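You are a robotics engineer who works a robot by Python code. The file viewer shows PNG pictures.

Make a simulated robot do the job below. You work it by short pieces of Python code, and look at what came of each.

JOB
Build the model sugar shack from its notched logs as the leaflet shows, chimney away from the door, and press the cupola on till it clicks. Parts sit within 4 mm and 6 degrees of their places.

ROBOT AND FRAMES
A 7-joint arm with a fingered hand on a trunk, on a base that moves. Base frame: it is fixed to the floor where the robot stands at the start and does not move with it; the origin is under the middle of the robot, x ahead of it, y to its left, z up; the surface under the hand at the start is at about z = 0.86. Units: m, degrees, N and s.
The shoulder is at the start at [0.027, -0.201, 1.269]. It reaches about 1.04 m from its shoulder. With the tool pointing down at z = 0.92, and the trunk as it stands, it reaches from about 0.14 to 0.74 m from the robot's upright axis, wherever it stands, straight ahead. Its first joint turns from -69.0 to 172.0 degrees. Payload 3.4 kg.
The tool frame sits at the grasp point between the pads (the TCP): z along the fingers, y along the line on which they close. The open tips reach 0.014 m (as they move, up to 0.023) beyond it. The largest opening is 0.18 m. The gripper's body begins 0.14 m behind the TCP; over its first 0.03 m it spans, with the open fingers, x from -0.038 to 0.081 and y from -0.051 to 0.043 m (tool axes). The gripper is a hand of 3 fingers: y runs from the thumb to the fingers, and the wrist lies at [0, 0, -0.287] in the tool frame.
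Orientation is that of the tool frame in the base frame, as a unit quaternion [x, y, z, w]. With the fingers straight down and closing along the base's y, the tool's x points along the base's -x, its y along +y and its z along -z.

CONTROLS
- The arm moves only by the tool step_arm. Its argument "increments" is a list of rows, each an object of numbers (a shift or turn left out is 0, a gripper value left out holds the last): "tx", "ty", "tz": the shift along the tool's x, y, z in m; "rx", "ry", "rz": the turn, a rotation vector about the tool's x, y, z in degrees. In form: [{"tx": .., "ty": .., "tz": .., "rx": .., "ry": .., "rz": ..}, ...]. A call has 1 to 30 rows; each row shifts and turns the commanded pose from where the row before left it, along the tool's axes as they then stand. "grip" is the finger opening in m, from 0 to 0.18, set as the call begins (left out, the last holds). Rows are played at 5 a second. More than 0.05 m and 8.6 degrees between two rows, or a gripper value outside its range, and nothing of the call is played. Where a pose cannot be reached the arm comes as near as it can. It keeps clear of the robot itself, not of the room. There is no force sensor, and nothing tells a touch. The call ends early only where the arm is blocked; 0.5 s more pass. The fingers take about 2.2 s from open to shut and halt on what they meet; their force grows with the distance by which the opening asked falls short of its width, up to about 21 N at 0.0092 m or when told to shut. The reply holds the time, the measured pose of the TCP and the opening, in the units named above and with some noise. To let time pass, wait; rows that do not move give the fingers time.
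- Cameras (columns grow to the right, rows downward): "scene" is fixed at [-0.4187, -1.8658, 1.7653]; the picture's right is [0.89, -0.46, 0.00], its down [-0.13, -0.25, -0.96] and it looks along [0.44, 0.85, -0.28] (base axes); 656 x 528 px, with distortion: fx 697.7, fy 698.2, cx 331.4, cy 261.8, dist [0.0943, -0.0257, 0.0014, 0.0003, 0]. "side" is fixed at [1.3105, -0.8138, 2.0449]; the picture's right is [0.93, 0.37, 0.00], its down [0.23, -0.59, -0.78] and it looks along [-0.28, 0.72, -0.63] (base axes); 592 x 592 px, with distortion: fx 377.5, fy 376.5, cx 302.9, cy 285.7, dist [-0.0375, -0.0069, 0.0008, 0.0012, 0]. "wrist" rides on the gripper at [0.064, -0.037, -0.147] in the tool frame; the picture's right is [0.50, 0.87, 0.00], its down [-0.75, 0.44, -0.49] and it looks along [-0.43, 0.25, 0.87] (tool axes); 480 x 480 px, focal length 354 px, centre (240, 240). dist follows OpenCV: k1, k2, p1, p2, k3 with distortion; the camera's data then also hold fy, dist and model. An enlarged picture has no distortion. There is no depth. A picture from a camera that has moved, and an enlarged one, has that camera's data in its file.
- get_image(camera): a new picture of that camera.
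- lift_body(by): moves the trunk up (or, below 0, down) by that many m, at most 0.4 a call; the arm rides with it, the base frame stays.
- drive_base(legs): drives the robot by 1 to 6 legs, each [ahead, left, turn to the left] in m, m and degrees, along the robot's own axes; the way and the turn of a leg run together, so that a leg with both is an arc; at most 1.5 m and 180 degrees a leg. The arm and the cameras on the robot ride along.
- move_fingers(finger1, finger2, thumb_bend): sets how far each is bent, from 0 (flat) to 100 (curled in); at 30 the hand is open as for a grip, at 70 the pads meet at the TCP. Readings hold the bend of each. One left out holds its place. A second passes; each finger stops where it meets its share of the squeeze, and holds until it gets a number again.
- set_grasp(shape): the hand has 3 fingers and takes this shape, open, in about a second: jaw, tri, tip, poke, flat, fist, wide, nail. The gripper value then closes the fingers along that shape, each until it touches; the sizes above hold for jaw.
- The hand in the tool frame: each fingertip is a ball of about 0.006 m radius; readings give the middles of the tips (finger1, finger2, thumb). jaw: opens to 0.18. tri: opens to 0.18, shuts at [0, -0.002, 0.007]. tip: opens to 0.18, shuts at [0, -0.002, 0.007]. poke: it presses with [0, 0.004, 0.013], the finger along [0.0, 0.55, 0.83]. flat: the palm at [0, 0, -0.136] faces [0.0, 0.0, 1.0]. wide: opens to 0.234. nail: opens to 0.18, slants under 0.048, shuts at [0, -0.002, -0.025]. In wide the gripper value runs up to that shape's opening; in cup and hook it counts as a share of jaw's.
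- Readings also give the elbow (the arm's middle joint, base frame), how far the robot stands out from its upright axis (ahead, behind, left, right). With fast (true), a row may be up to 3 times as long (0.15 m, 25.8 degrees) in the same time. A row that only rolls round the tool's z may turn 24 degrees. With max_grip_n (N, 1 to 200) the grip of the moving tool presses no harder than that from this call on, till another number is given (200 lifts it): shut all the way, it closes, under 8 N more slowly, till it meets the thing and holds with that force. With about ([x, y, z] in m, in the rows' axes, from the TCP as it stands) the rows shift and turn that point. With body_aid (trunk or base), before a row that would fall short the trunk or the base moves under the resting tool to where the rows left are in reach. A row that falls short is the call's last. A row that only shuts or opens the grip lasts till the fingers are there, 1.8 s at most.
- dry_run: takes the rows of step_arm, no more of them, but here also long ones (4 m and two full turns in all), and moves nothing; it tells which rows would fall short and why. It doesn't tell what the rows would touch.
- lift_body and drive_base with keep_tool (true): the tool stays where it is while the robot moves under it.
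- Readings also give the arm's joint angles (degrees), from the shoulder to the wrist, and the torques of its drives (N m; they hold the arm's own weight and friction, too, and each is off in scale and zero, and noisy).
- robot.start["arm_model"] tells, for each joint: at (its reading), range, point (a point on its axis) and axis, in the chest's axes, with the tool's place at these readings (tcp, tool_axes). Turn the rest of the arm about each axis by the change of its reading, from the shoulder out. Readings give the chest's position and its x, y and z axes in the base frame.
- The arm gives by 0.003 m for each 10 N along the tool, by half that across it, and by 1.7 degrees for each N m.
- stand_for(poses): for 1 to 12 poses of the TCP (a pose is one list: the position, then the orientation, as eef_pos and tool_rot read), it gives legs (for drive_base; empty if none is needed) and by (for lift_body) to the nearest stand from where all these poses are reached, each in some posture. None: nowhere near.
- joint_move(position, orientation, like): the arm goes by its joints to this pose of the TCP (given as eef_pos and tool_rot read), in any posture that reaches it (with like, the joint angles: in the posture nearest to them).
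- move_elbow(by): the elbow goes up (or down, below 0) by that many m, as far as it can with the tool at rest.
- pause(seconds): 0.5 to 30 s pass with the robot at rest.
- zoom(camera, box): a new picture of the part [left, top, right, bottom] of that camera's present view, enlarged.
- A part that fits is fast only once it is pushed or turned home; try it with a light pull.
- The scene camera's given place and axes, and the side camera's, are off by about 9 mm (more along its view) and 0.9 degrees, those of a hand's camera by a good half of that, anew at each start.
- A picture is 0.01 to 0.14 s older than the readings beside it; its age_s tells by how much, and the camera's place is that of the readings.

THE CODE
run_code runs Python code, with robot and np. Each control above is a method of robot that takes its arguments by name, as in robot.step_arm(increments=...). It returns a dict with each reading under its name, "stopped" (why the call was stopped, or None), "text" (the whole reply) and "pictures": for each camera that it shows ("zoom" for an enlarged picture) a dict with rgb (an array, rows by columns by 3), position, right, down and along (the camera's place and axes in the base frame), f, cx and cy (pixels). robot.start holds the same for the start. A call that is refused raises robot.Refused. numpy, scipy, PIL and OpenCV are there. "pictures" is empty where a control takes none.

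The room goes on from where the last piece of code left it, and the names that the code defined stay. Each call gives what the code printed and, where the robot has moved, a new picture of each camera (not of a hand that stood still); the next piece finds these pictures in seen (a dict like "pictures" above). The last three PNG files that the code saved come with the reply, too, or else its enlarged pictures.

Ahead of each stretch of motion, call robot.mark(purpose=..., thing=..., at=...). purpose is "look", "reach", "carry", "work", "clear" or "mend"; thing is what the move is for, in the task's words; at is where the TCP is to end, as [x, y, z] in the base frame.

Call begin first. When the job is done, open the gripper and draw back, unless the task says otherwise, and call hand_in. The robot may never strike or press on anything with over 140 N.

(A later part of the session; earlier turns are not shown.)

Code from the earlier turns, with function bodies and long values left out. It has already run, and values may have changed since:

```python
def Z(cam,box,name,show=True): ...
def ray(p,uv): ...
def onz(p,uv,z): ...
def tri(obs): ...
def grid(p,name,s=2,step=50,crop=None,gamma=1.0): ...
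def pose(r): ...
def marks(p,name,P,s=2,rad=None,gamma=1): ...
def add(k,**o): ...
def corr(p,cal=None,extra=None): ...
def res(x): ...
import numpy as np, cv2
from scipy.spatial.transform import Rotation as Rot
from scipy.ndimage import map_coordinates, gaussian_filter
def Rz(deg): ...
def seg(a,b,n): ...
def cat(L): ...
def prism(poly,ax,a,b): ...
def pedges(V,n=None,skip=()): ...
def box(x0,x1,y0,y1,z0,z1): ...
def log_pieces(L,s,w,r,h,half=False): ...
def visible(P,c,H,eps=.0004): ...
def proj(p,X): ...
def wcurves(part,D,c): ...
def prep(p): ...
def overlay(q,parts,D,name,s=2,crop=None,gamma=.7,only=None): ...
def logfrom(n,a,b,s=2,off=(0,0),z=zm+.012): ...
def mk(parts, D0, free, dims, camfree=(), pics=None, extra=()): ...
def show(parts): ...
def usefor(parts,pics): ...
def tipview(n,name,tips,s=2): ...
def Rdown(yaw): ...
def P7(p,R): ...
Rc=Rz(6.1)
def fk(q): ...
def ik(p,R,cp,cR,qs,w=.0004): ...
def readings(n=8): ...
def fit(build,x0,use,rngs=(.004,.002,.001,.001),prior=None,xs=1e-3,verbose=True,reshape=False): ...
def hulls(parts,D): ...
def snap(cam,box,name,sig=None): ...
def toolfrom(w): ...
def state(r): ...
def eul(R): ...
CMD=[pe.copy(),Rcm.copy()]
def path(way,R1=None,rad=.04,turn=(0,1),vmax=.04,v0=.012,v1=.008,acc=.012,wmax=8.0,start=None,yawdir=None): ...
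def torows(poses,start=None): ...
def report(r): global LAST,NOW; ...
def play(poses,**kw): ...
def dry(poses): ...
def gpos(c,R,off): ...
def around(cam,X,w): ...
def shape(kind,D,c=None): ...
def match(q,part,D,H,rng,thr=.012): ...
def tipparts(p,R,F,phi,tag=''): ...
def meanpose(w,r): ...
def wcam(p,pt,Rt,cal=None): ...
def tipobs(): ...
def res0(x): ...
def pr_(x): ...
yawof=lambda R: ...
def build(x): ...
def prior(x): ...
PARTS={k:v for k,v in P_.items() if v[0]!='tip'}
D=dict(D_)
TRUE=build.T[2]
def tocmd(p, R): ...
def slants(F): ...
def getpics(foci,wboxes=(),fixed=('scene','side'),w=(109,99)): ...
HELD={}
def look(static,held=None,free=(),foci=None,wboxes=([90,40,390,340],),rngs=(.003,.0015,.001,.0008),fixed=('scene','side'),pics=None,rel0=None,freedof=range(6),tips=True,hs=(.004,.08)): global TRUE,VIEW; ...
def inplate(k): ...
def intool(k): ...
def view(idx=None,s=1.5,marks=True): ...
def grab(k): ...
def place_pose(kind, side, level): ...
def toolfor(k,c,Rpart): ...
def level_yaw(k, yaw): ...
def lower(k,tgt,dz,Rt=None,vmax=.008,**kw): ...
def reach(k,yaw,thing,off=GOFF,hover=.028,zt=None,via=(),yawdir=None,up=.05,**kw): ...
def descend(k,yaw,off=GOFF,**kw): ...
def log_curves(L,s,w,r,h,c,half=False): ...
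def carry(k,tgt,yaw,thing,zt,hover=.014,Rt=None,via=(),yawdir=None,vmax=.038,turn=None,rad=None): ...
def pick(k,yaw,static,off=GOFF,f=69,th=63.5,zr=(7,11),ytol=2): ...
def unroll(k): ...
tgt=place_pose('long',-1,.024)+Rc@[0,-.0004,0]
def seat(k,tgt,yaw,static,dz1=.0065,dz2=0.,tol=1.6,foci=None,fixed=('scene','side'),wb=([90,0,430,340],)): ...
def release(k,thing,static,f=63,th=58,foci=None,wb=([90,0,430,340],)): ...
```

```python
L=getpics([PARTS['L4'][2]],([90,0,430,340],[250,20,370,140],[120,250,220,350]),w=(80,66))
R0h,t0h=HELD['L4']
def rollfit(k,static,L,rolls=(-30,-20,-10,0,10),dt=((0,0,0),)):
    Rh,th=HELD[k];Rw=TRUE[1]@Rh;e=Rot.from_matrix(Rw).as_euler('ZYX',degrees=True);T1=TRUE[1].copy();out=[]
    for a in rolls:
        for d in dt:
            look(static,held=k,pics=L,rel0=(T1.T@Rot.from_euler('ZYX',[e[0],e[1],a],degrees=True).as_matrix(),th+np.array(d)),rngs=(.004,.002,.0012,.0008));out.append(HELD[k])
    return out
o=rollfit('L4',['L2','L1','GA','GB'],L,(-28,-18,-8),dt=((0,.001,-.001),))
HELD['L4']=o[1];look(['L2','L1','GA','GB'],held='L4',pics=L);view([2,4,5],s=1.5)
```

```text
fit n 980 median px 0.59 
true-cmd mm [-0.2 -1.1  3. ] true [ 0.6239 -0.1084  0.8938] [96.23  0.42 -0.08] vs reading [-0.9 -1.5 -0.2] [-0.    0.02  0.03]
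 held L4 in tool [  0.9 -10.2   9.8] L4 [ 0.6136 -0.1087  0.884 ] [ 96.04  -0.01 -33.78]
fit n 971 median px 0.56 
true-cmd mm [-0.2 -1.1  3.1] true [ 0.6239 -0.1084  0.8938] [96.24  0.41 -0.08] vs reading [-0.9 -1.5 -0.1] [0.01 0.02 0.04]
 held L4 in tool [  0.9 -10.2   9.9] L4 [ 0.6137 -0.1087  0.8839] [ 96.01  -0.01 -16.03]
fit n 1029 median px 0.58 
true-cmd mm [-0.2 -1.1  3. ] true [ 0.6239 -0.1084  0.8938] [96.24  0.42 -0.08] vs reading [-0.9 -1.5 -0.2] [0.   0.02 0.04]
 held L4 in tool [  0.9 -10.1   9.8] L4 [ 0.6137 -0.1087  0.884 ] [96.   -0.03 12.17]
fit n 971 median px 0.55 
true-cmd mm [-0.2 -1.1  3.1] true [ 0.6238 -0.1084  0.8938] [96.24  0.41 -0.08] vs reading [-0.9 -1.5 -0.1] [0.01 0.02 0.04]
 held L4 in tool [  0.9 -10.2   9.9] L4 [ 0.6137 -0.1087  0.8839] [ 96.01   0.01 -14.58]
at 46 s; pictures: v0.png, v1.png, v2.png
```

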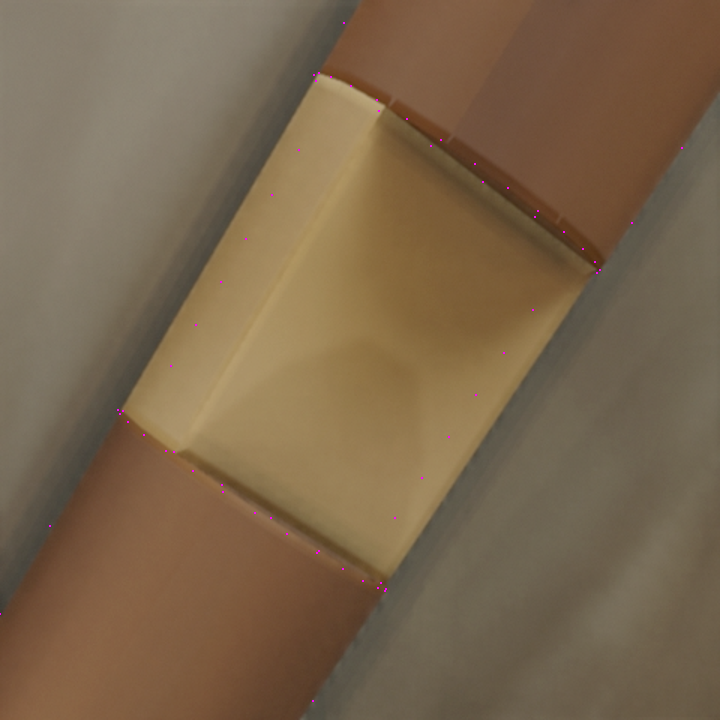

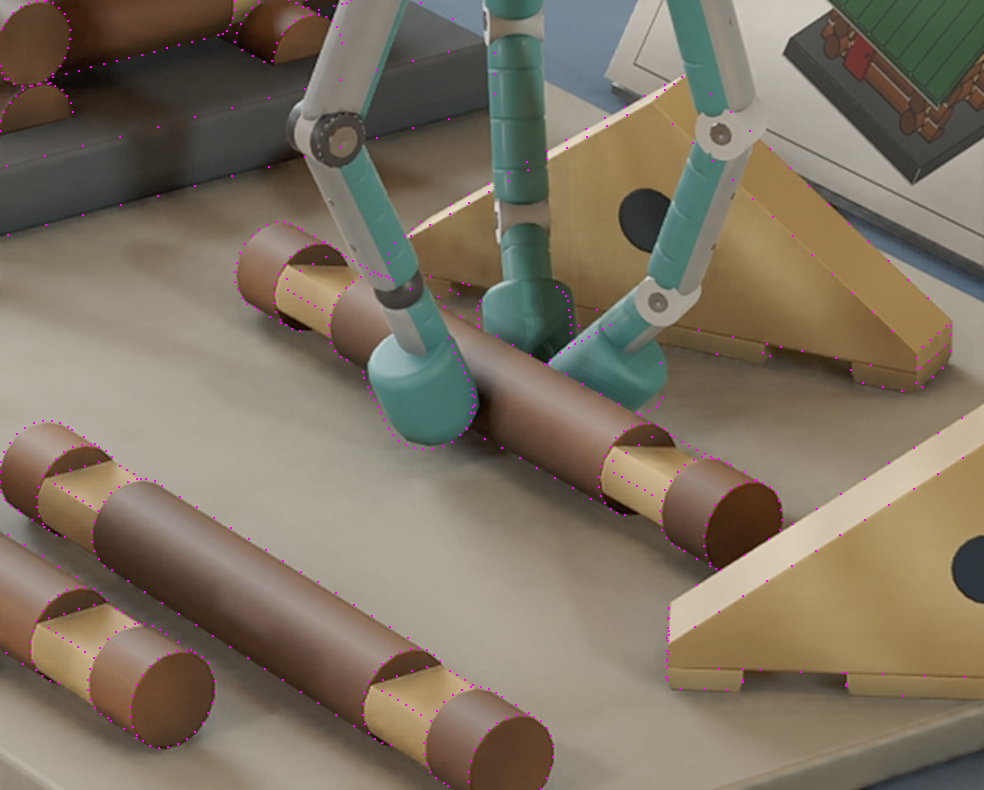

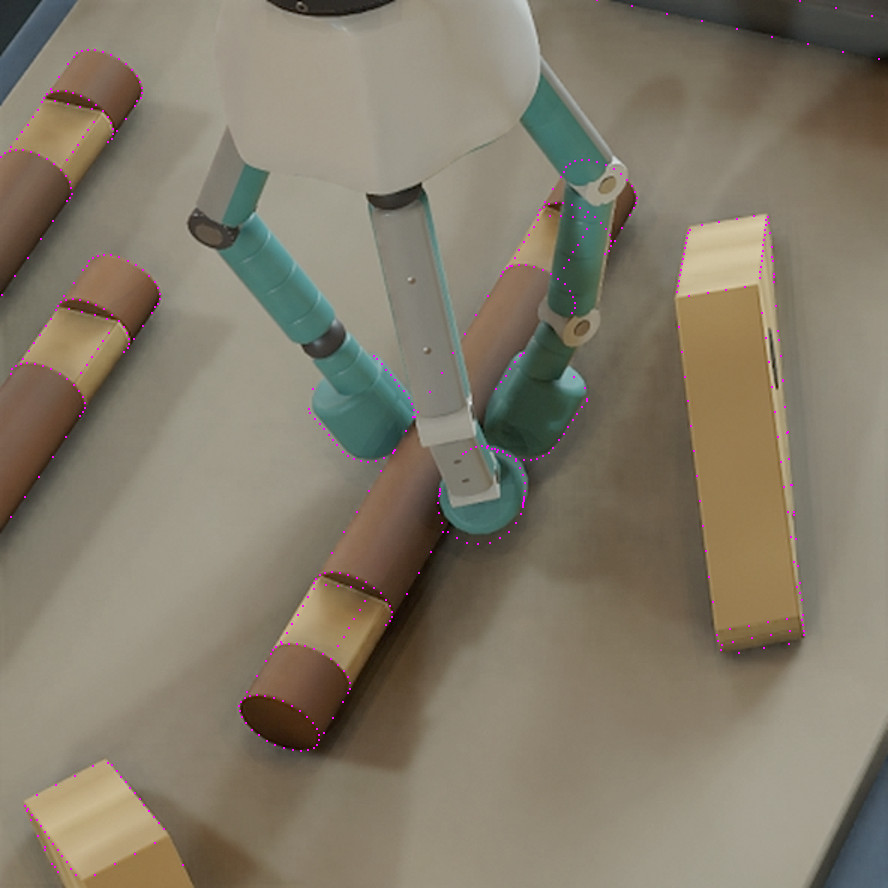

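```python
def rollscan(k,rng=np.arange(-30,30.1,1.5),setit=True):
    P,Cm,L=VIEW;kind,R,t=P[k];e=Rot.from_matrix(R).as_euler('ZYX',degrees=True);s=D['sx'] if kind=='short' else D['sy'];w=D['w'];h=D['h'];b=.0100;sc=[]
    ch=cat([seg([x,-b*.9,h],[x,b*.9,h],10) for x in(-s/2-w/2,-s/2+w/2,s/2-w/2,s/2+w/2)])
    ed=cat([seg([x-w*.42,y,h],[x+w*.42,y,h],8) for x in(-s/2,s/2) for y in(-b,b)])
    H0=hulls({n:p for n,p in P.items() if n!=k},D)
    for a in rng:
        Ra=Rot.from_euler('ZYX',[e[0],e[1],a],degrees=True).as_matrix();H=H0+hulls({k:(kind,Ra,t)},D);row=[]
        for cv_ in(ch,):
            X,T=cv_[0]@Ra.T+t,cv_[1]@Ra.T
            for n,q in Cm.items():
                if q['cam']=='wrist': continue
                u=proj(q,X);tt=proj(q,X+T*1e-4)-u;tt/=np.linalg.norm(tt,axis=1)[:,None];nn=np.c_[-tt[:,1],tt[:,0]]
                ok=visible(X,q['position'],H)&(u>3).all(1)&(u[:,0]<q['rgb'].shape[1]-3)&(u[:,1]<q['rgb'].shape[0]-3);tot=0
                for j in range(4):
                    m=ok[j*10:j*10+10]
                    if m.sum()<9: continue
                    best=0
                    for o in np.arange(-1.5,1.6,.25):
                        f=lambda d:np.stack([map_coordinates(g,((u+nn*(o+d))[j*10:j*10+10][m]-.5).T[::-1],order=1) for g in q['g']])
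                        best=max(best,np.linalg.norm(f(.6)-f(-.6),axis=0).mean())
                    tot+=best
                row.append(tot)
        sc.append(row)
    sc=np.array(sc);res=[]
    for c in list(sc.T)+[sc.sum(1)]:
        wgt=np.maximum(c-(c.max()-.25*(c.max()-c.min())),0);res.append(float((wgt*rng).sum()/(wgt.sum()+1e-12)))
    print('roll',k,np.round(res,1),'peak',sc.max(0).round(2));return res[-1]
HELD['L4']=o[2];look(['L2','L1','GA','GB'],held='L4',pics=L)
rollscan('L4');rollscan('L2');view([2,4],s=1.5)
```

```text
fit n 1035 median px 0.53 
true-cmd mm [-0.3 -1.1  3. ] true [ 0.6238 -0.1084  0.8938] [96.24  0.42 -0.1 ] vs reading [-1.  -1.5 -0.2] [0.01 0.   0.03]
 held L4 in tool [  0.9 -10.    9.8] L4 [ 0.6137 -0.1087  0.8839] [95.99  0.02 15.41]
roll L4 [14.9 14.8 14.7] peak [0.36 0.2 ]
roll L2 [0.  0.5 0.1] peak [0.42 0.2 ]
at 46 s; pictures: v0.png, v1.png
```

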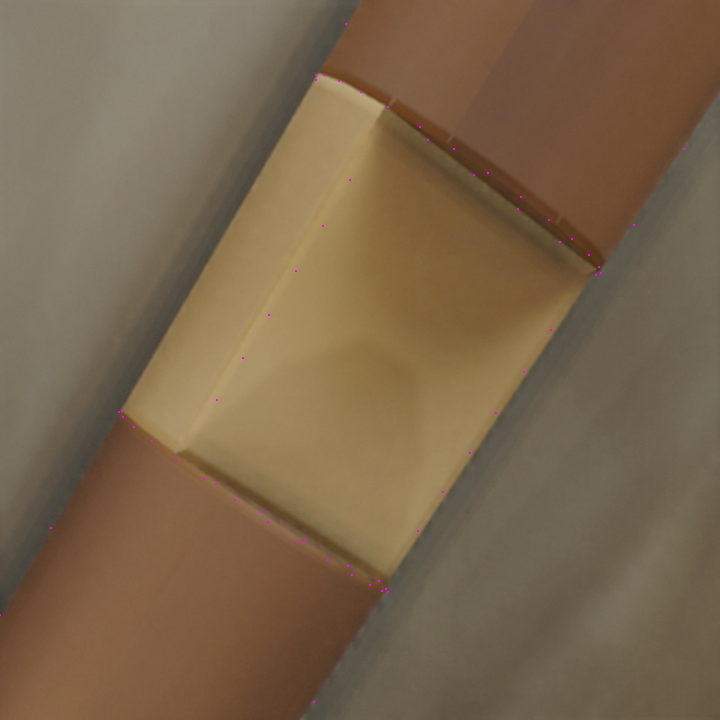

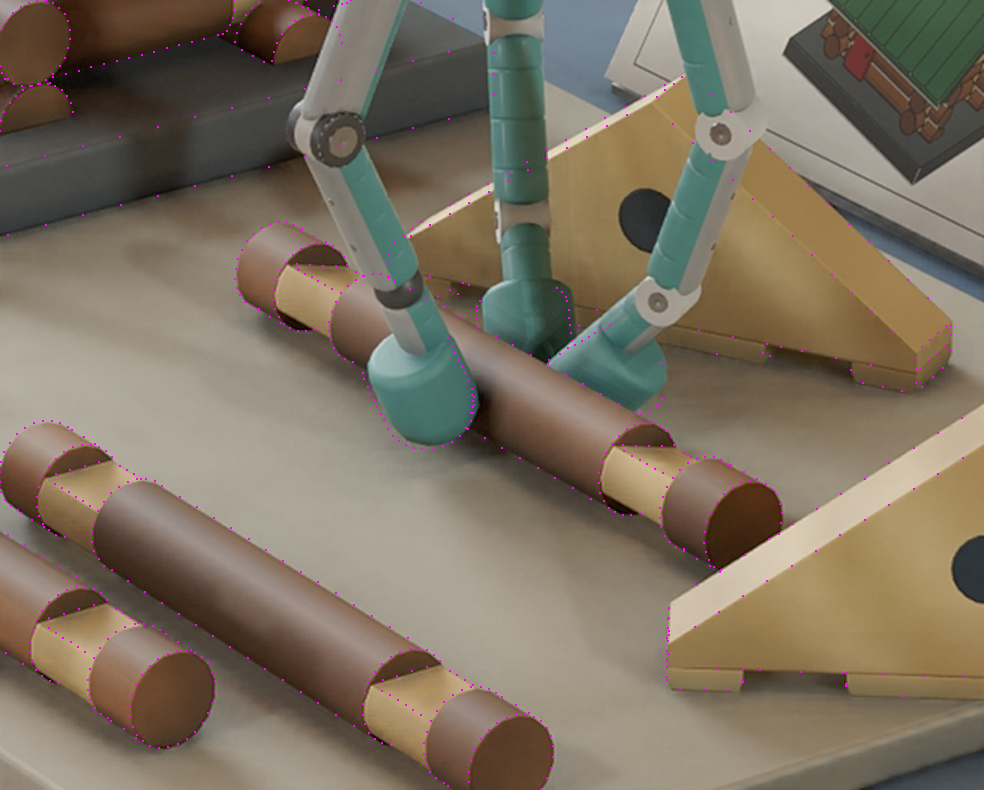

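```python
def unroll(k):
    a=rollscan(k);Rh,th=HELD[k];e=Rot.from_matrix(TRUE[1]@Rh).as_euler('ZYX');R=Rot.from_euler('ZYX',[e[0],e[1],np.radians(a)]).as_matrix();HELD[k]=(TRUE[1].T@R,th);PARTS[k]=(PARTS[k][0],R,PARTS[k][2])
unroll('L4')
tgt=place_pose('long',1,.024)+Rc@[0,-.0004,0]
r=carry('L4',tgt,96.0,'long log',.995)
look(['plate','S1','S2','L3'],held='L4',foci=[tgt],wboxes=([90,0,430,340],));print(inplate('L4'));rollscan('L4');view([1,2])
```

```text
roll L4 [14.9 14.8 14.7] peak [0.36 0.2 ]
15 rows; dry: every row is in reach
fingertips at the last pose, as now bent (base frame): [[0.676, 0.206, 0.935], [0.677, 0.192, 0.935], [0.647, 0.196, 0.926]]
t 49.6 stopped None | cmd [0.6714 0.1993 0.9391] [ 96.1    0.18 -14.84] | cam-cmd mm [-1.3  1.4  1.8] [ 96.28   0.03 -14.87] | eef-cmd [-2.6 -0.6  1.5] [ 96.15  -0.19 -14.65]
  grip 0.0167 [70.0, 69.0, 62.0] [[0.0071, 0.0038, 0.0059], [-0.0075, 0.0042, 0.0071], [0.0001, -0.0261, 0.0079]] q [80.1, 59.9, -85.6, 110.7, 69.5, -79.8, 61.5] tq [21.06, 3.03, 9.65, 2.38, -0.93, 0.49, 0.18] chest [-0.0018, 0.3401, 1.2702]
fit n 1068 median px 0.49 
true-cmd mm [-1.2 -1.7  1.7] true [0.6702 0.1977 0.9408] [ 96.24  -0.02 -14.81] vs reading [ 0.8 -2.   0.1] [-0.05 -0.06  0.02]
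 held L4 in tool [  1.  -11.5   9.6] L4 [0.6615 0.1978 0.9287] [95.34 -0.66 -5.5 ]
(array([42.6, -0.7, 36.6]), array([89.33, -0.66, -5.5 ]))
roll L4 [-3.8  1.9 -2.7] peak [0.15 0.18]
at 50 s; pictures: scene, wrist, side, v0.png, v1.png
```

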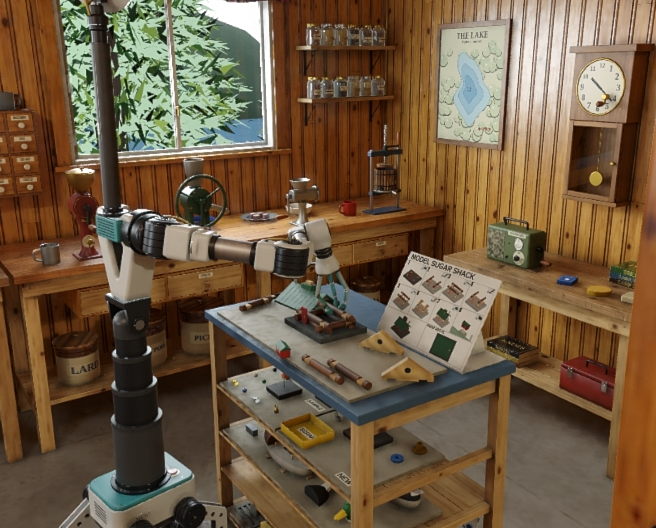

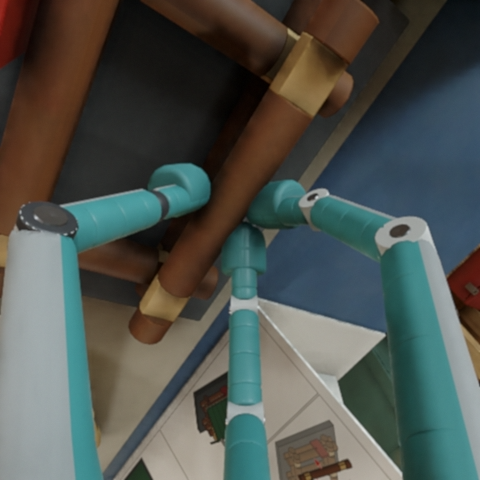

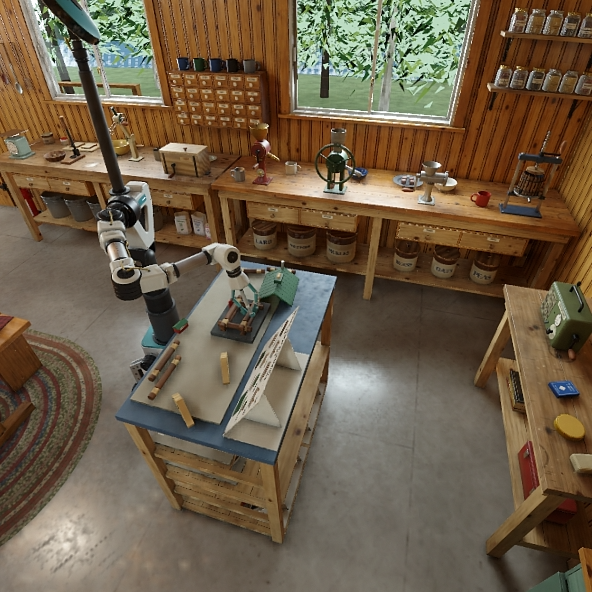

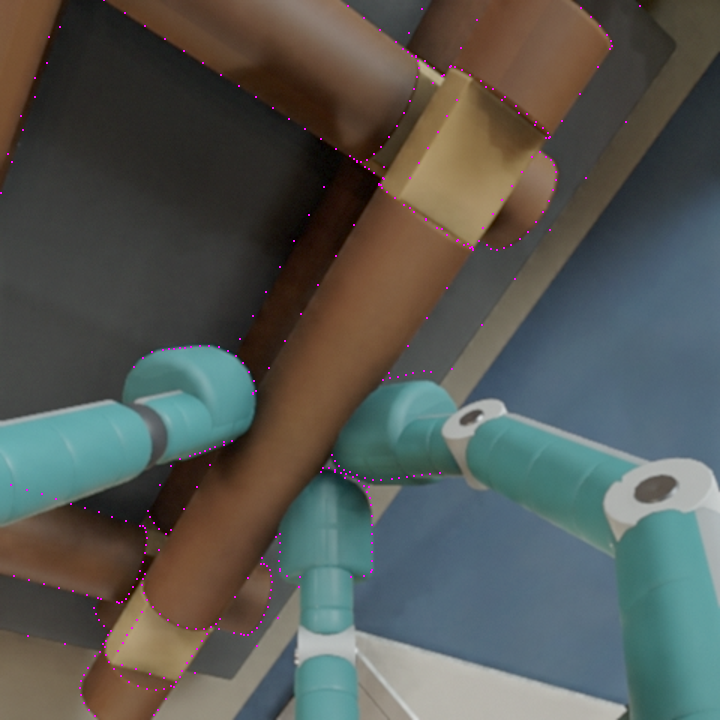

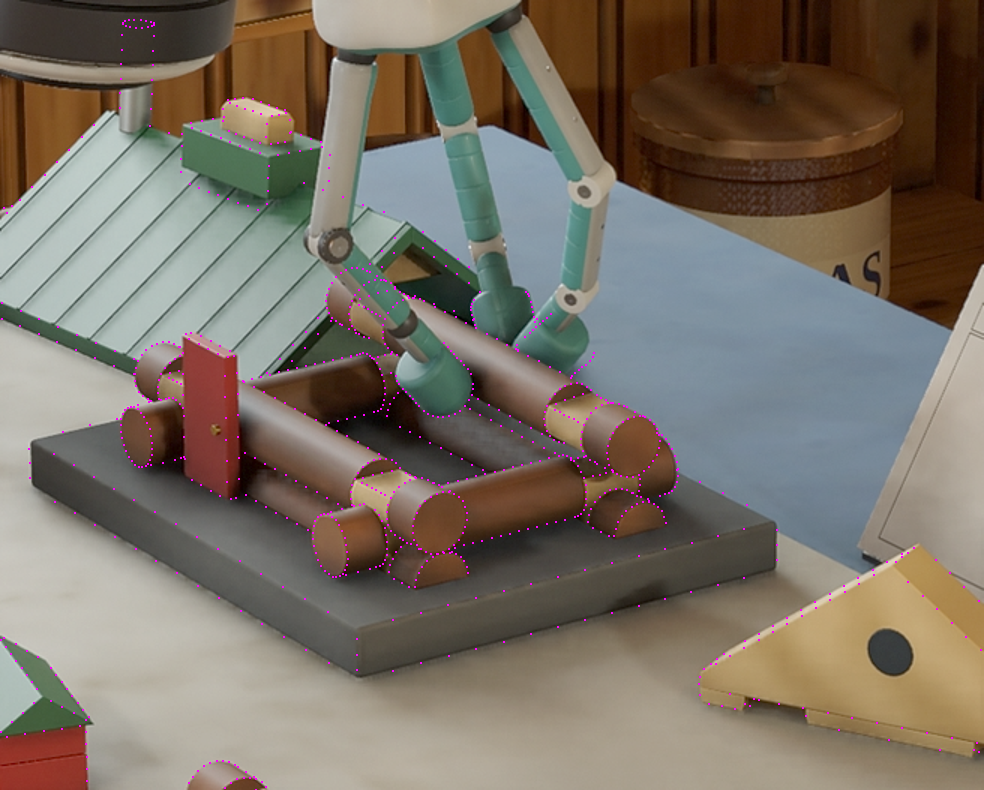

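```python
ST_=['plate','S1','S2','L3']
if seat('L4',tgt,96.0,ST_): release('L4','long log',ST_)
rollscan('L4');view([2,3])
```

```text
roll L4 [-3.8  1.9 -2.7] peak [0.15 0.18]
t 50.3 stopped None | cmd [0.6743 0.2001 0.9326] [ 96.8    0.8  -12.13] | cam-cmd mm [-2.1  0.9  3.8] [ 96.74   0.84 -12.26] | eef-cmd [-1.3 -0.9  3.7] [ 96.69   0.72 -12.32]
  grip 0.0167 [70.0, 69.0, 62.0] [[0.0071, 0.0038, 0.0059], [-0.0075, 0.0042, 0.0071], [0.0001, -0.0261, 0.0079]] q [80.5, 57.8, -85.7, 107.4, 71.8, -81.6, 59.3] tq [21.83, 3.3, 9.18, 3.1, -0.89, 0.48, 0.25] chest [-0.0022, 0.34, 1.2702]
fit n 1060 median px 0.47 
true-cmd mm [-1.6 -1.6  3.3] true [0.6727 0.1985 0.9359] [ 96.76   0.84 -12.31] vs reading [ 0.1 -1.6 -0.5] [-0.05 -0.03  0.05]
 held L4 in tool [  1.1 -11.4   9.7] L4 [0.6636 0.1984 0.9239] [95.81  0.31 -3.09]
err [-0.3  0.2  7.9] (array([44.7, -0.2, 31.9]), array([89.81,  0.31, -3.09]))
t 51.0 stopped None | cmd [0.6745 0.2    0.9247] [ 96.98   0.8  -12.13] | cam-cmd mm [-3.1  0.3  3.9] [ 96.74   0.86 -12.2 ] | eef-cmd [-1.9 -0.5  4.5] [ 96.76   0.81 -12.23]
  grip 0.0167 [70.0, 69.0, 62.0] [[0.0062, 0.0047, 0.0062], [-0.0075, 0.0042, 0.0071], [0.0001, -0.0261, 0.0079]] q [79.8, 57.6, -85.9, 107.0, 71.2, -80.9, 59.3] tq [21.16, 2.61, 9.23, 2.58, -0.97, 0.64, 0.14] chest [-0.0021, 0.3402, 1.2702]
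fit n 1021 median px 0.48 
true-cmd mm [-0.9 -1.4  3.2] true [0.6736 0.1986 0.9279] [ 96.73   0.85 -12.26] vs reading [ 1.6 -1.3 -1. ] [-0.01 -0.04 -0.02]
 held L4 in tool [  1.  -11.6   9.4] L4 [0.6643 0.1984 0.9162] [95.95 -0.05 -3.02]
err [0.4 0.  0.2] (array([45.4, -0.4, 24.2]), array([89.94, -0.05, -3.02]))
t 52.1 stopped None | cmd [0.6745 0.2    0.9247] [ 96.98   0.8  -12.13] | cam-cmd mm [-0.5  0.8  3.4] [ 96.73   0.86 -12.23] | eef-cmd [-0.4 -1.7  3.7] [ 96.6    0.79 -12.23]
  grip 0.0356 [63.0, 63.0, 57.0] [[0.0188, 0.0106, 0.0075], [-0.0192, 0.0104, 0.0069], [-0.0003, -0.036, 0.0075]] q [79.7, 57.6, -85.9, 106.8, 71.1, -80.7, 59.2] tq [21.44, 2.37, 9.3, 2.45, -0.77, 0.54, 0.13] chest [-0.002, 0.3402, 1.2702]
fit n 1109 median px 0.54 
true-cmd mm [-0.4 -1.4  2.5] true [0.6741 0.1986 0.9272] [ 96.7    0.84 -12.29] vs reading [ 0.1 -0.9 -1. ] [-0.01 -0.06  0.04]
 L4 [0.6634 0.1982 0.9163] [95.81 -0.09 -2.94]
placed (array([44.6, -0.5, 24.2]), array([89.8 , -0.09, -2.94]))
roll L4 [-0.  -1.  -0.4] peak [0.15 0.2 ]
at 52 s; pictures: scene, wrist, side, v0.png, v1.png
```

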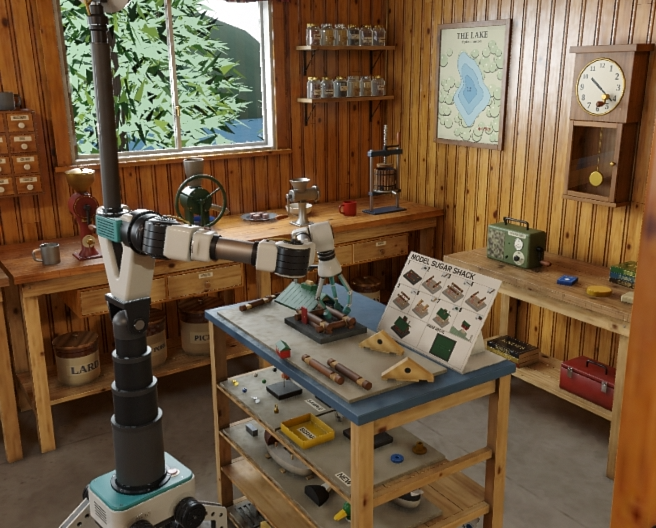

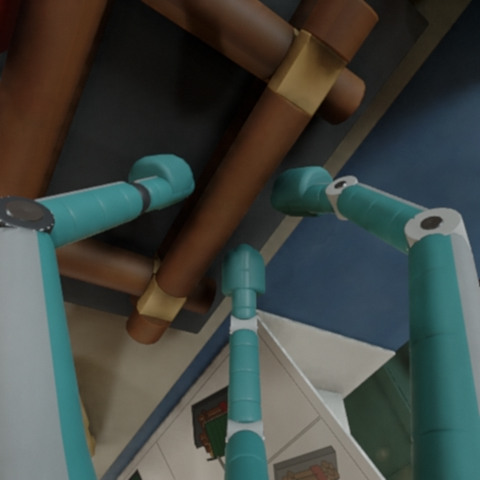

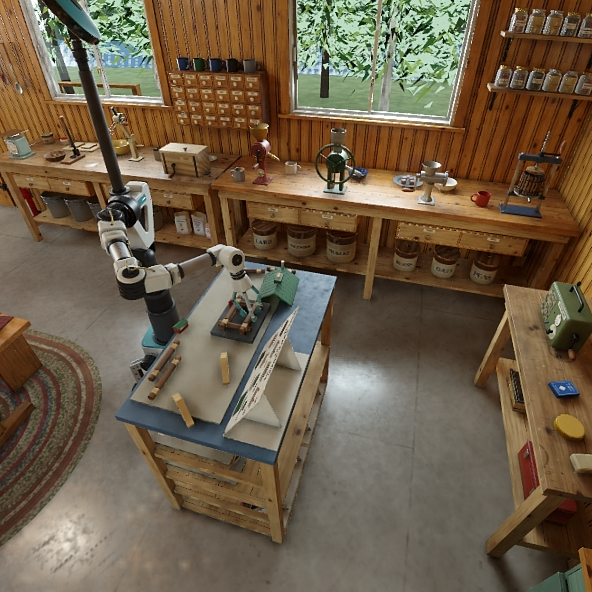

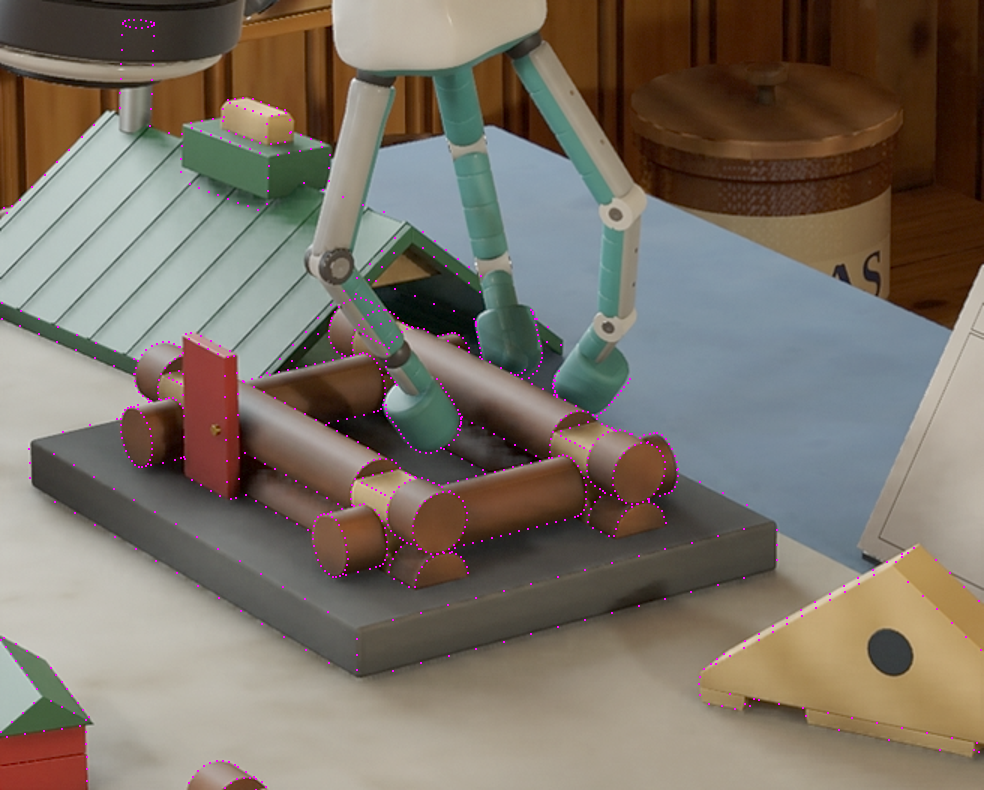

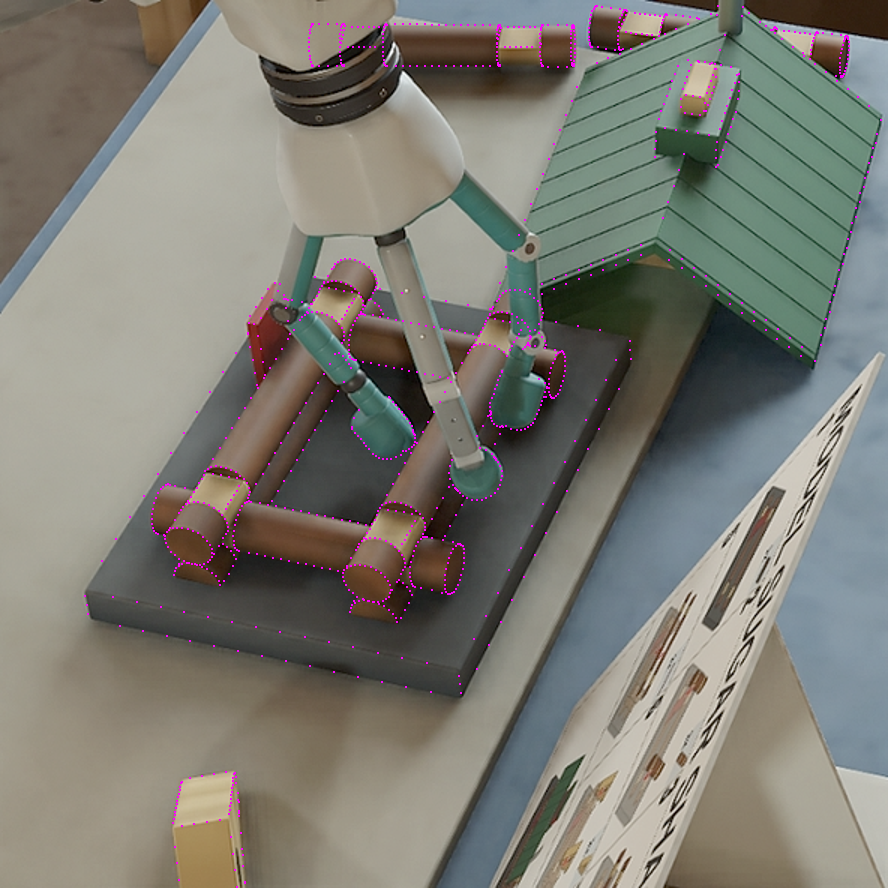

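```python
GOFF=[0,-.011,.009]
r=reach('S3',201.1,'short log',off=GOFF,up=.065)
look(['S4','roof'],free=['S3'],foci=[PARTS['S3'][2]]);print(intool('S3'));rollscan('S3')
PARTS['S3']=('short',Rz(yawof(PARTS['S3'][1])),PARTS['S3'][2]);view([1])
```

```text
18 rows; dry: every row is in reach
fingertips at the last pose, as now bent (base frame): [[0.463, 0.532, 0.913], [0.499, 0.546, 0.913], [0.498, 0.495, 0.913]]
t 56.2 stopped None | cmd [0.4866 0.5294 0.9185] [-158.63   -0.1     0.15] | cam-cmd mm [-0.6 -1.3  0.5] [-158.6    -0.07    0.07] | eef-cmd [-0.8 -3.6 -0.8] [-158.57   -0.16    0.2 ]
  grip 0.0354 [63.0, 63.0, 57.0] [[0.0188, 0.0106, 0.0075], [-0.0192, 0.0104, 0.0069], [-0.0003, -0.036, 0.0075]] q [84.8, 19.1, -91.2, 104.1, 82.9, -88.6, -10.8] tq [25.74, 0.32, 9.84, 3.63, -0.72, 0.44, 0.12] chest [-0.0001, 0.342, 1.2667]
fit n 1170 median px 0.51 
true-cmd mm [-1.6 -2.   0.3] true [0.485  0.5275 0.9188] [-158.57   -0.18    0.13] vs reading [-0.9  0.5  0.5] [-0.02  0.06  0.02]
 S3 [0.49   0.5177 0.884 ] [20.9  -0.1  -0.83]
[ -1.2 -10.8  34.9]
roll S3 [ 0.1 -0.3  0.1] peak [0.5  0.48]
at 56 s; pictures: scene, wrist, side, v0.png
```

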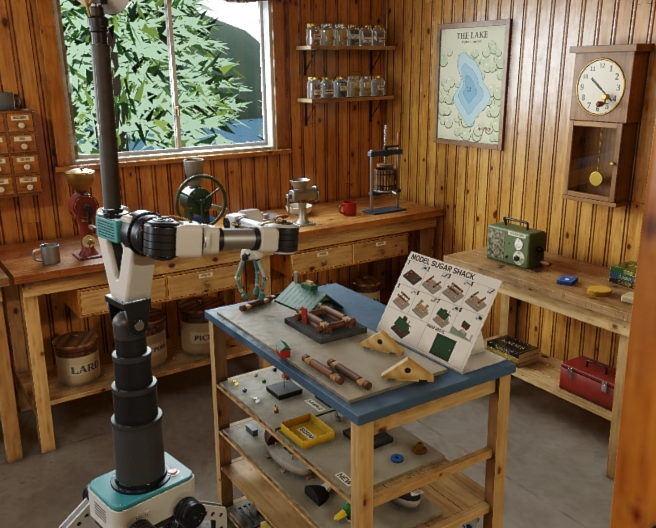

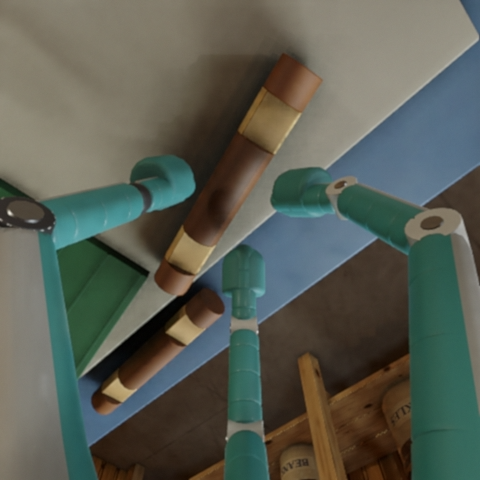

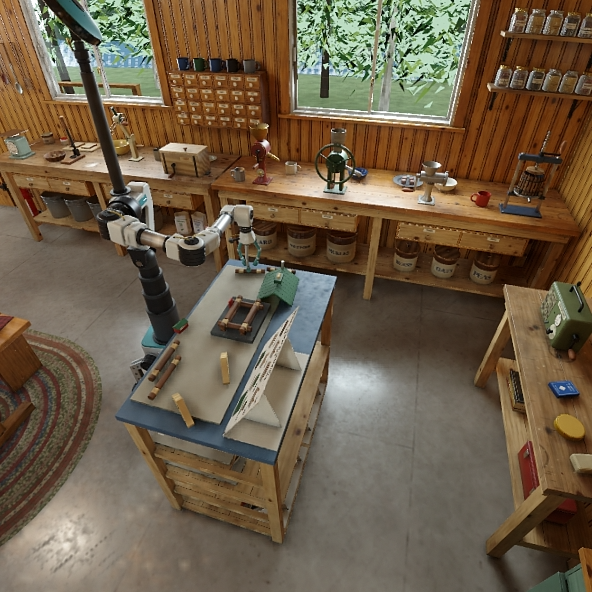

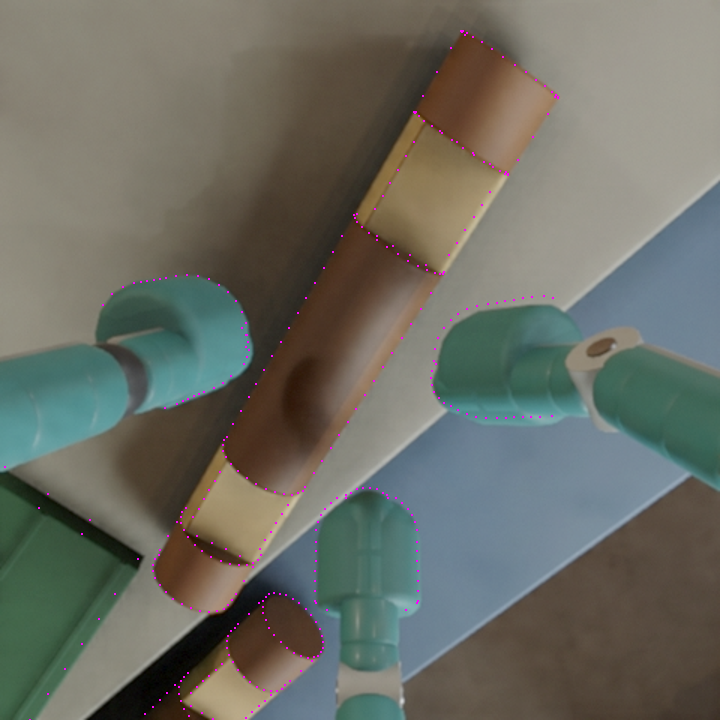

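```python
def pick(k,yaw,static,off=GOFF,f=69,th=63.5,zr=(7,11),ytol=1.25,wb=([90,0,430,340],)):
    descend(k,yaw,off)
    look(static+[k],foci=[PARTS[k][2]],wboxes=wb);o=intool(k);print('in tool',o)
    if not(abs(o[1]-off[1]*1000)<ytol and zr[0]<o[2]<zr[1]): return False
    close(k,static,f,th,wb);return True
def close(k,static,f=69,th=63.5,wb=([90,0,430,340],)):
    grab(k)
    r=robot.move_fingers(finger1=f,finger2=f,thumb_bend=th);report(r)
    look(static,held=k,foci=[CMD[0]],wboxes=wb,rngs=(.004,.0025,.0015,.001,.0008))
    if PARTS[k][0] in('long','short'): unroll(k)
print(pick('S3',201.0,['S4','roof'],off=GOFF));view([1])
```

```text
t 57.1 stopped None | cmd [0.4876 0.53   0.8927] [-159.07    0.08    0.02] | cam-cmd mm [ 0.6 -1.5  2.1] [-159.     -0.15    0.07] | eef-cmd [-0.7 -2.3  0.9] [-159.16   -0.27    0.18]
  grip 0.0354 [63.0, 63.0, 57.0] [[0.0188, 0.0106, 0.0075], [-0.0192, 0.0104, 0.0069], [-0.0003, -0.036, 0.0075]] q [82.8, 18.7, -92.4, 102.8, 80.7, -87.0, -10.8] tq [25.1, -0.44, 8.54, 3.17, -0.7, 0.38, 0.19] chest [-0.0, 0.3419, 1.2667]
fit n 714 median px 0.58 
true-cmd mm [-1.2 -0.9  2. ] true [0.4864 0.5291 0.8946] [-159.1    -0.21    0.12] vs reading [-1.2  1.   0.4] [ 0.    0.01 -0.02]
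in tool [  0.7 -11.9  10.7]
t 59.0 stopped None | cmd [0.4876 0.53   0.8927] [-159.07    0.08    0.02] | cam-cmd mm [ 0.4 -1.3  2.5] [-158.99   -0.12    0.04] | eef-cmd [-1.1 -2.1  1.3] [-159.16   -0.27    0.18]
  grip 0.0165 [69.0, 69.0, 62.0] [[0.007, 0.0054, 0.008], [-0.007, 0.0052, 0.0069], [0.0001, -0.0255, 0.0077]] q [82.8, 18.7, -92.4, 102.9, 80.7, -87.0, -10.8] tq [24.44, 1.73, 7.87, 2.84, -0.57, 0.17, 0.23] chest [-0.0003, 0.342, 1.2667]
fit n 991 median px 0.45 
true-cmd mm [-1.3 -0.6  2.2] true [0.4864 0.5294 0.8949] [-159.04   -0.19    0.11] vs reading [-0.9  1.1  0.3] [ 0.01 -0.01  0.03]
 held S3 in tool [  0.5 -10.2  10.6] S3 [0.4895 0.5196 0.8843] [ 21.08  -0.   -10.  ]
roll S3 [-11.4  -9.9 -11.3] peak [0.71 0.59]
True
at 59 s; pictures: scene, wrist, side, v0.png
```

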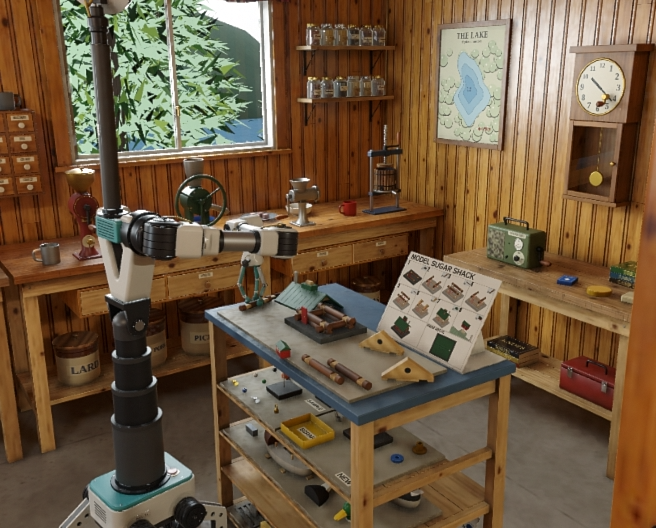

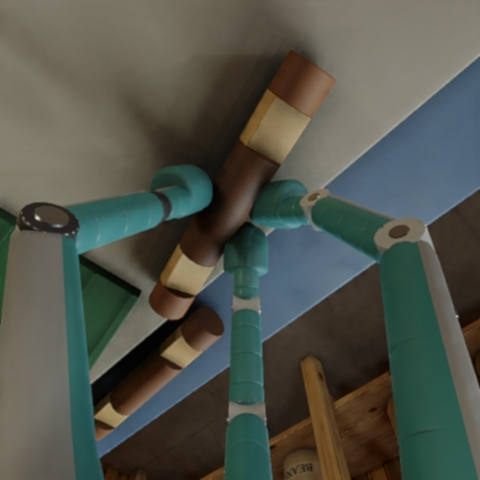

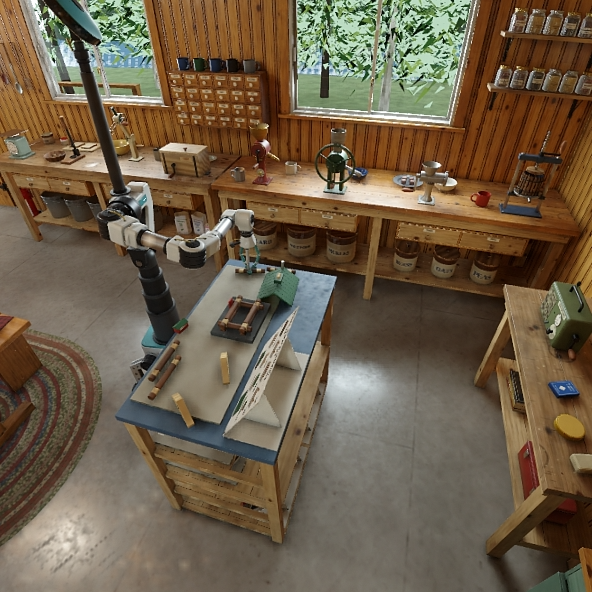

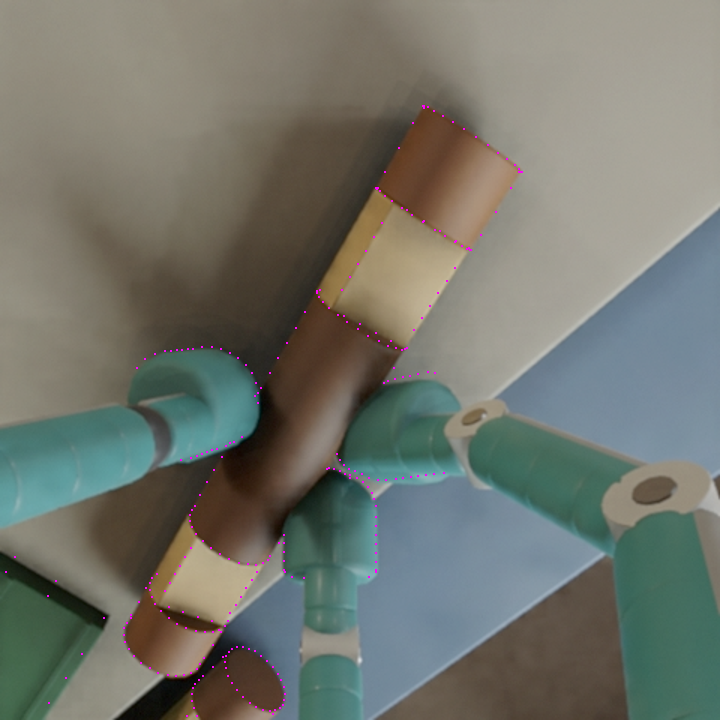

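```python
tgt=place_pose('short',-1,.036)+Rc@[-.0005,-.0004,0]
r=carry('S3',tgt,6.0,'short log',1.0)
ST_=['plate','S1','S2','L3','L4']
look(ST_,held='S3',foci=[tgt]);print(inplate('S3'));rollscan('S3');view([1,2])
```

```text
18 rows; dry: every row is in reach
fingertips at the last pose, as now bent (base frame): [[0.618, 0.138, 0.947], [0.632, 0.139, 0.948], [0.628, 0.108, 0.941]]
t 63.8 stopped None | cmd [0.6269 0.1326 0.9523] [-174.16    0.04  -11.25] | cam-cmd mm [-4.1  2.4  3.1] [-174.2     0.1   -11.16] | eef-cmd [-3.1  0.5  2.2] [-174.24   -0.02  -11.03]
  grip 0.0163 [69.0, 69.0, 62.0] [[0.0064, 0.0044, 0.0065], [-0.007, 0.0052, 0.0069], [0.0001, -0.0255, 0.0077]] q [80.4, 67.8, -79.5, 103.6, 93.6, -83.5, -45.2] tq [19.43, 4.35, 10.14, 3.31, -0.47, 0.44, 0.21] chest [-0.0019, 0.338, 1.2708]
fit n 1677 median px 0.46 
true-cmd mm [-3.3  1.   1.9] true [0.6237 0.1336 0.9541] [-174.22    0.03  -11.05] vs reading [ 0.3 -0.4 -0.8] [-0.04  0.    0.  ]
 held S3 in tool [  0.4 -10.6  11. ] S3 [0.6241 0.1253 0.9413] [ 5.79 -1.83 -0.88]
(array([ -2.1, -68.8,  49.3]), array([-0.22, -1.83, -0.88]))
roll S3 [0.7 0.1 0.4] peak [0.52 0.57]
at 64 s; pictures: scene, wrist, side, v0.png, v1.png
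```

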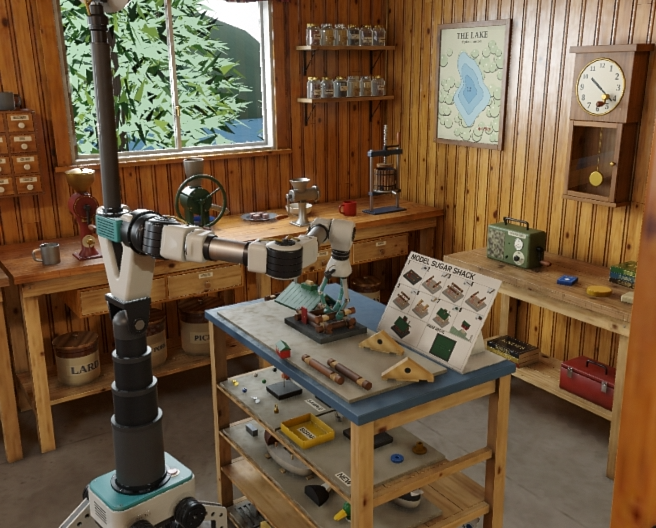

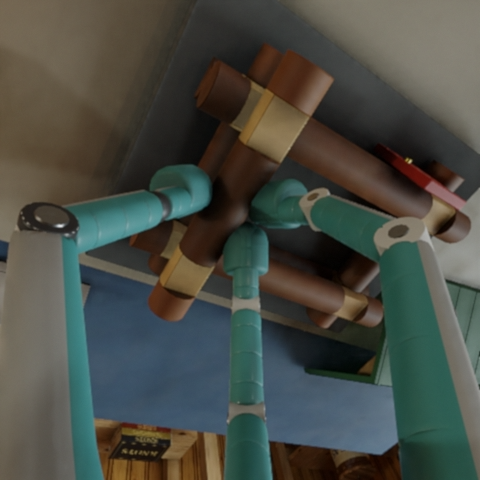

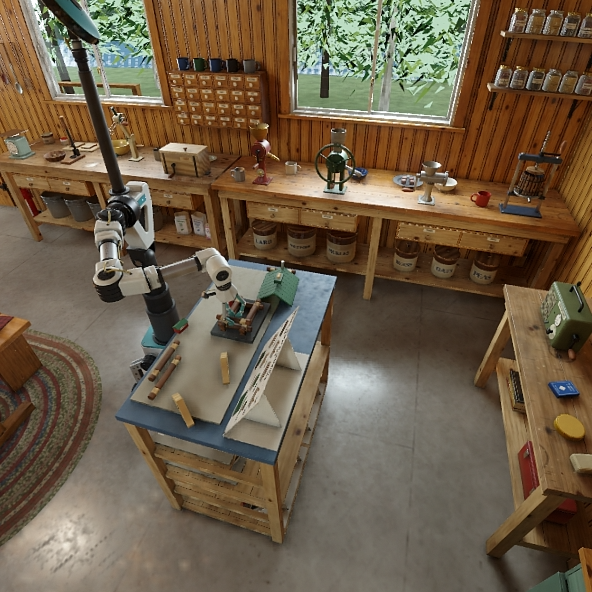

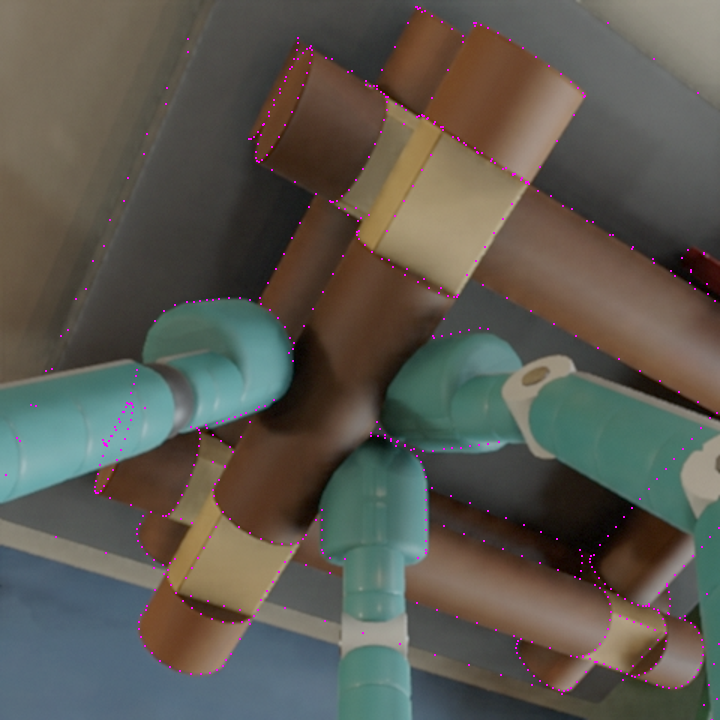

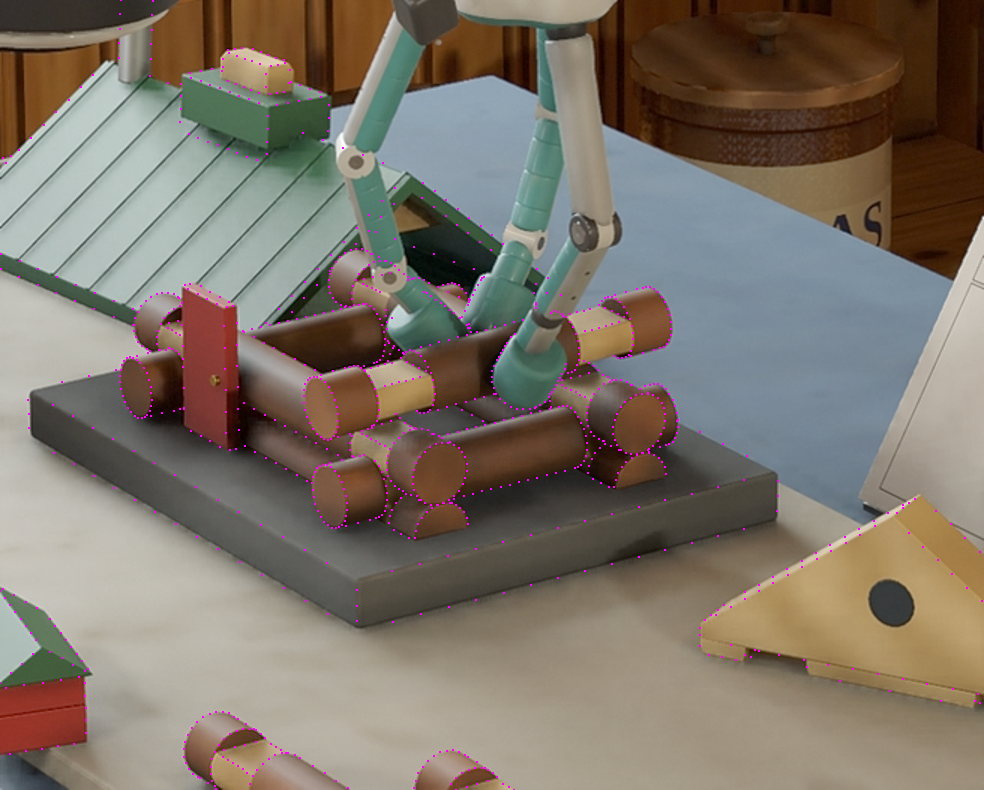

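```python
if seat('S3',tgt,6.0,ST_,wb=([90,40,390,340],)): release('S3','short log',ST_,wb=([90,40,390,340],))
rollscan('S3');view([2])
```

```text
roll S3 [0.7 0.1 0.4] peak [0.52 0.57]
t 64.8 stopped None | cmd [0.6291 0.1313 0.9454] [-173.96   -1.79  -10.8 ] | cam-cmd mm [-2.   1.7 -0.1] [-173.8    -1.78  -10.62] | eef-cmd [-0.9  0.7  1.8] [-173.84   -1.84  -10.68]
  grip 0.0163 [69.0, 69.0, 62.0] [[0.0064, 0.0044, 0.0065], [-0.0062, 0.0043, 0.0077], [0.0001, -0.0255, 0.0077]] q [80.2, 66.0, -79.8, 100.6, 94.1, -84.8, -46.7] tq [19.37, 4.15, 9.13, 3.07, -0.34, 0.47, 0.23] chest [-0.0017, 0.3382, 1.2708]
fit n 1605 median px 0.43 
true-cmd mm [-1.2  0.8  1.1] true [0.6279 0.1321 0.9465] [-173.8    -1.78  -10.58] vs reading [ 0.2 -0.4  0.3] [-0.07 -0.04  0.02]
 held S3 in tool [  0.4 -10.5  10.8] S3 [0.628  0.1237 0.934 ] [ 6.18 -0.02 -1.01]
err [ 2.  -0.5  6. ] (array([  1.5, -70.9,  42. ]), array([ 0.17, -0.02, -1.01]))
roll S3 [-0.5  0.6 -0.1] peak [0.53 0.62]
at 65 s; pictures: scene, wrist, side, v0.png
```

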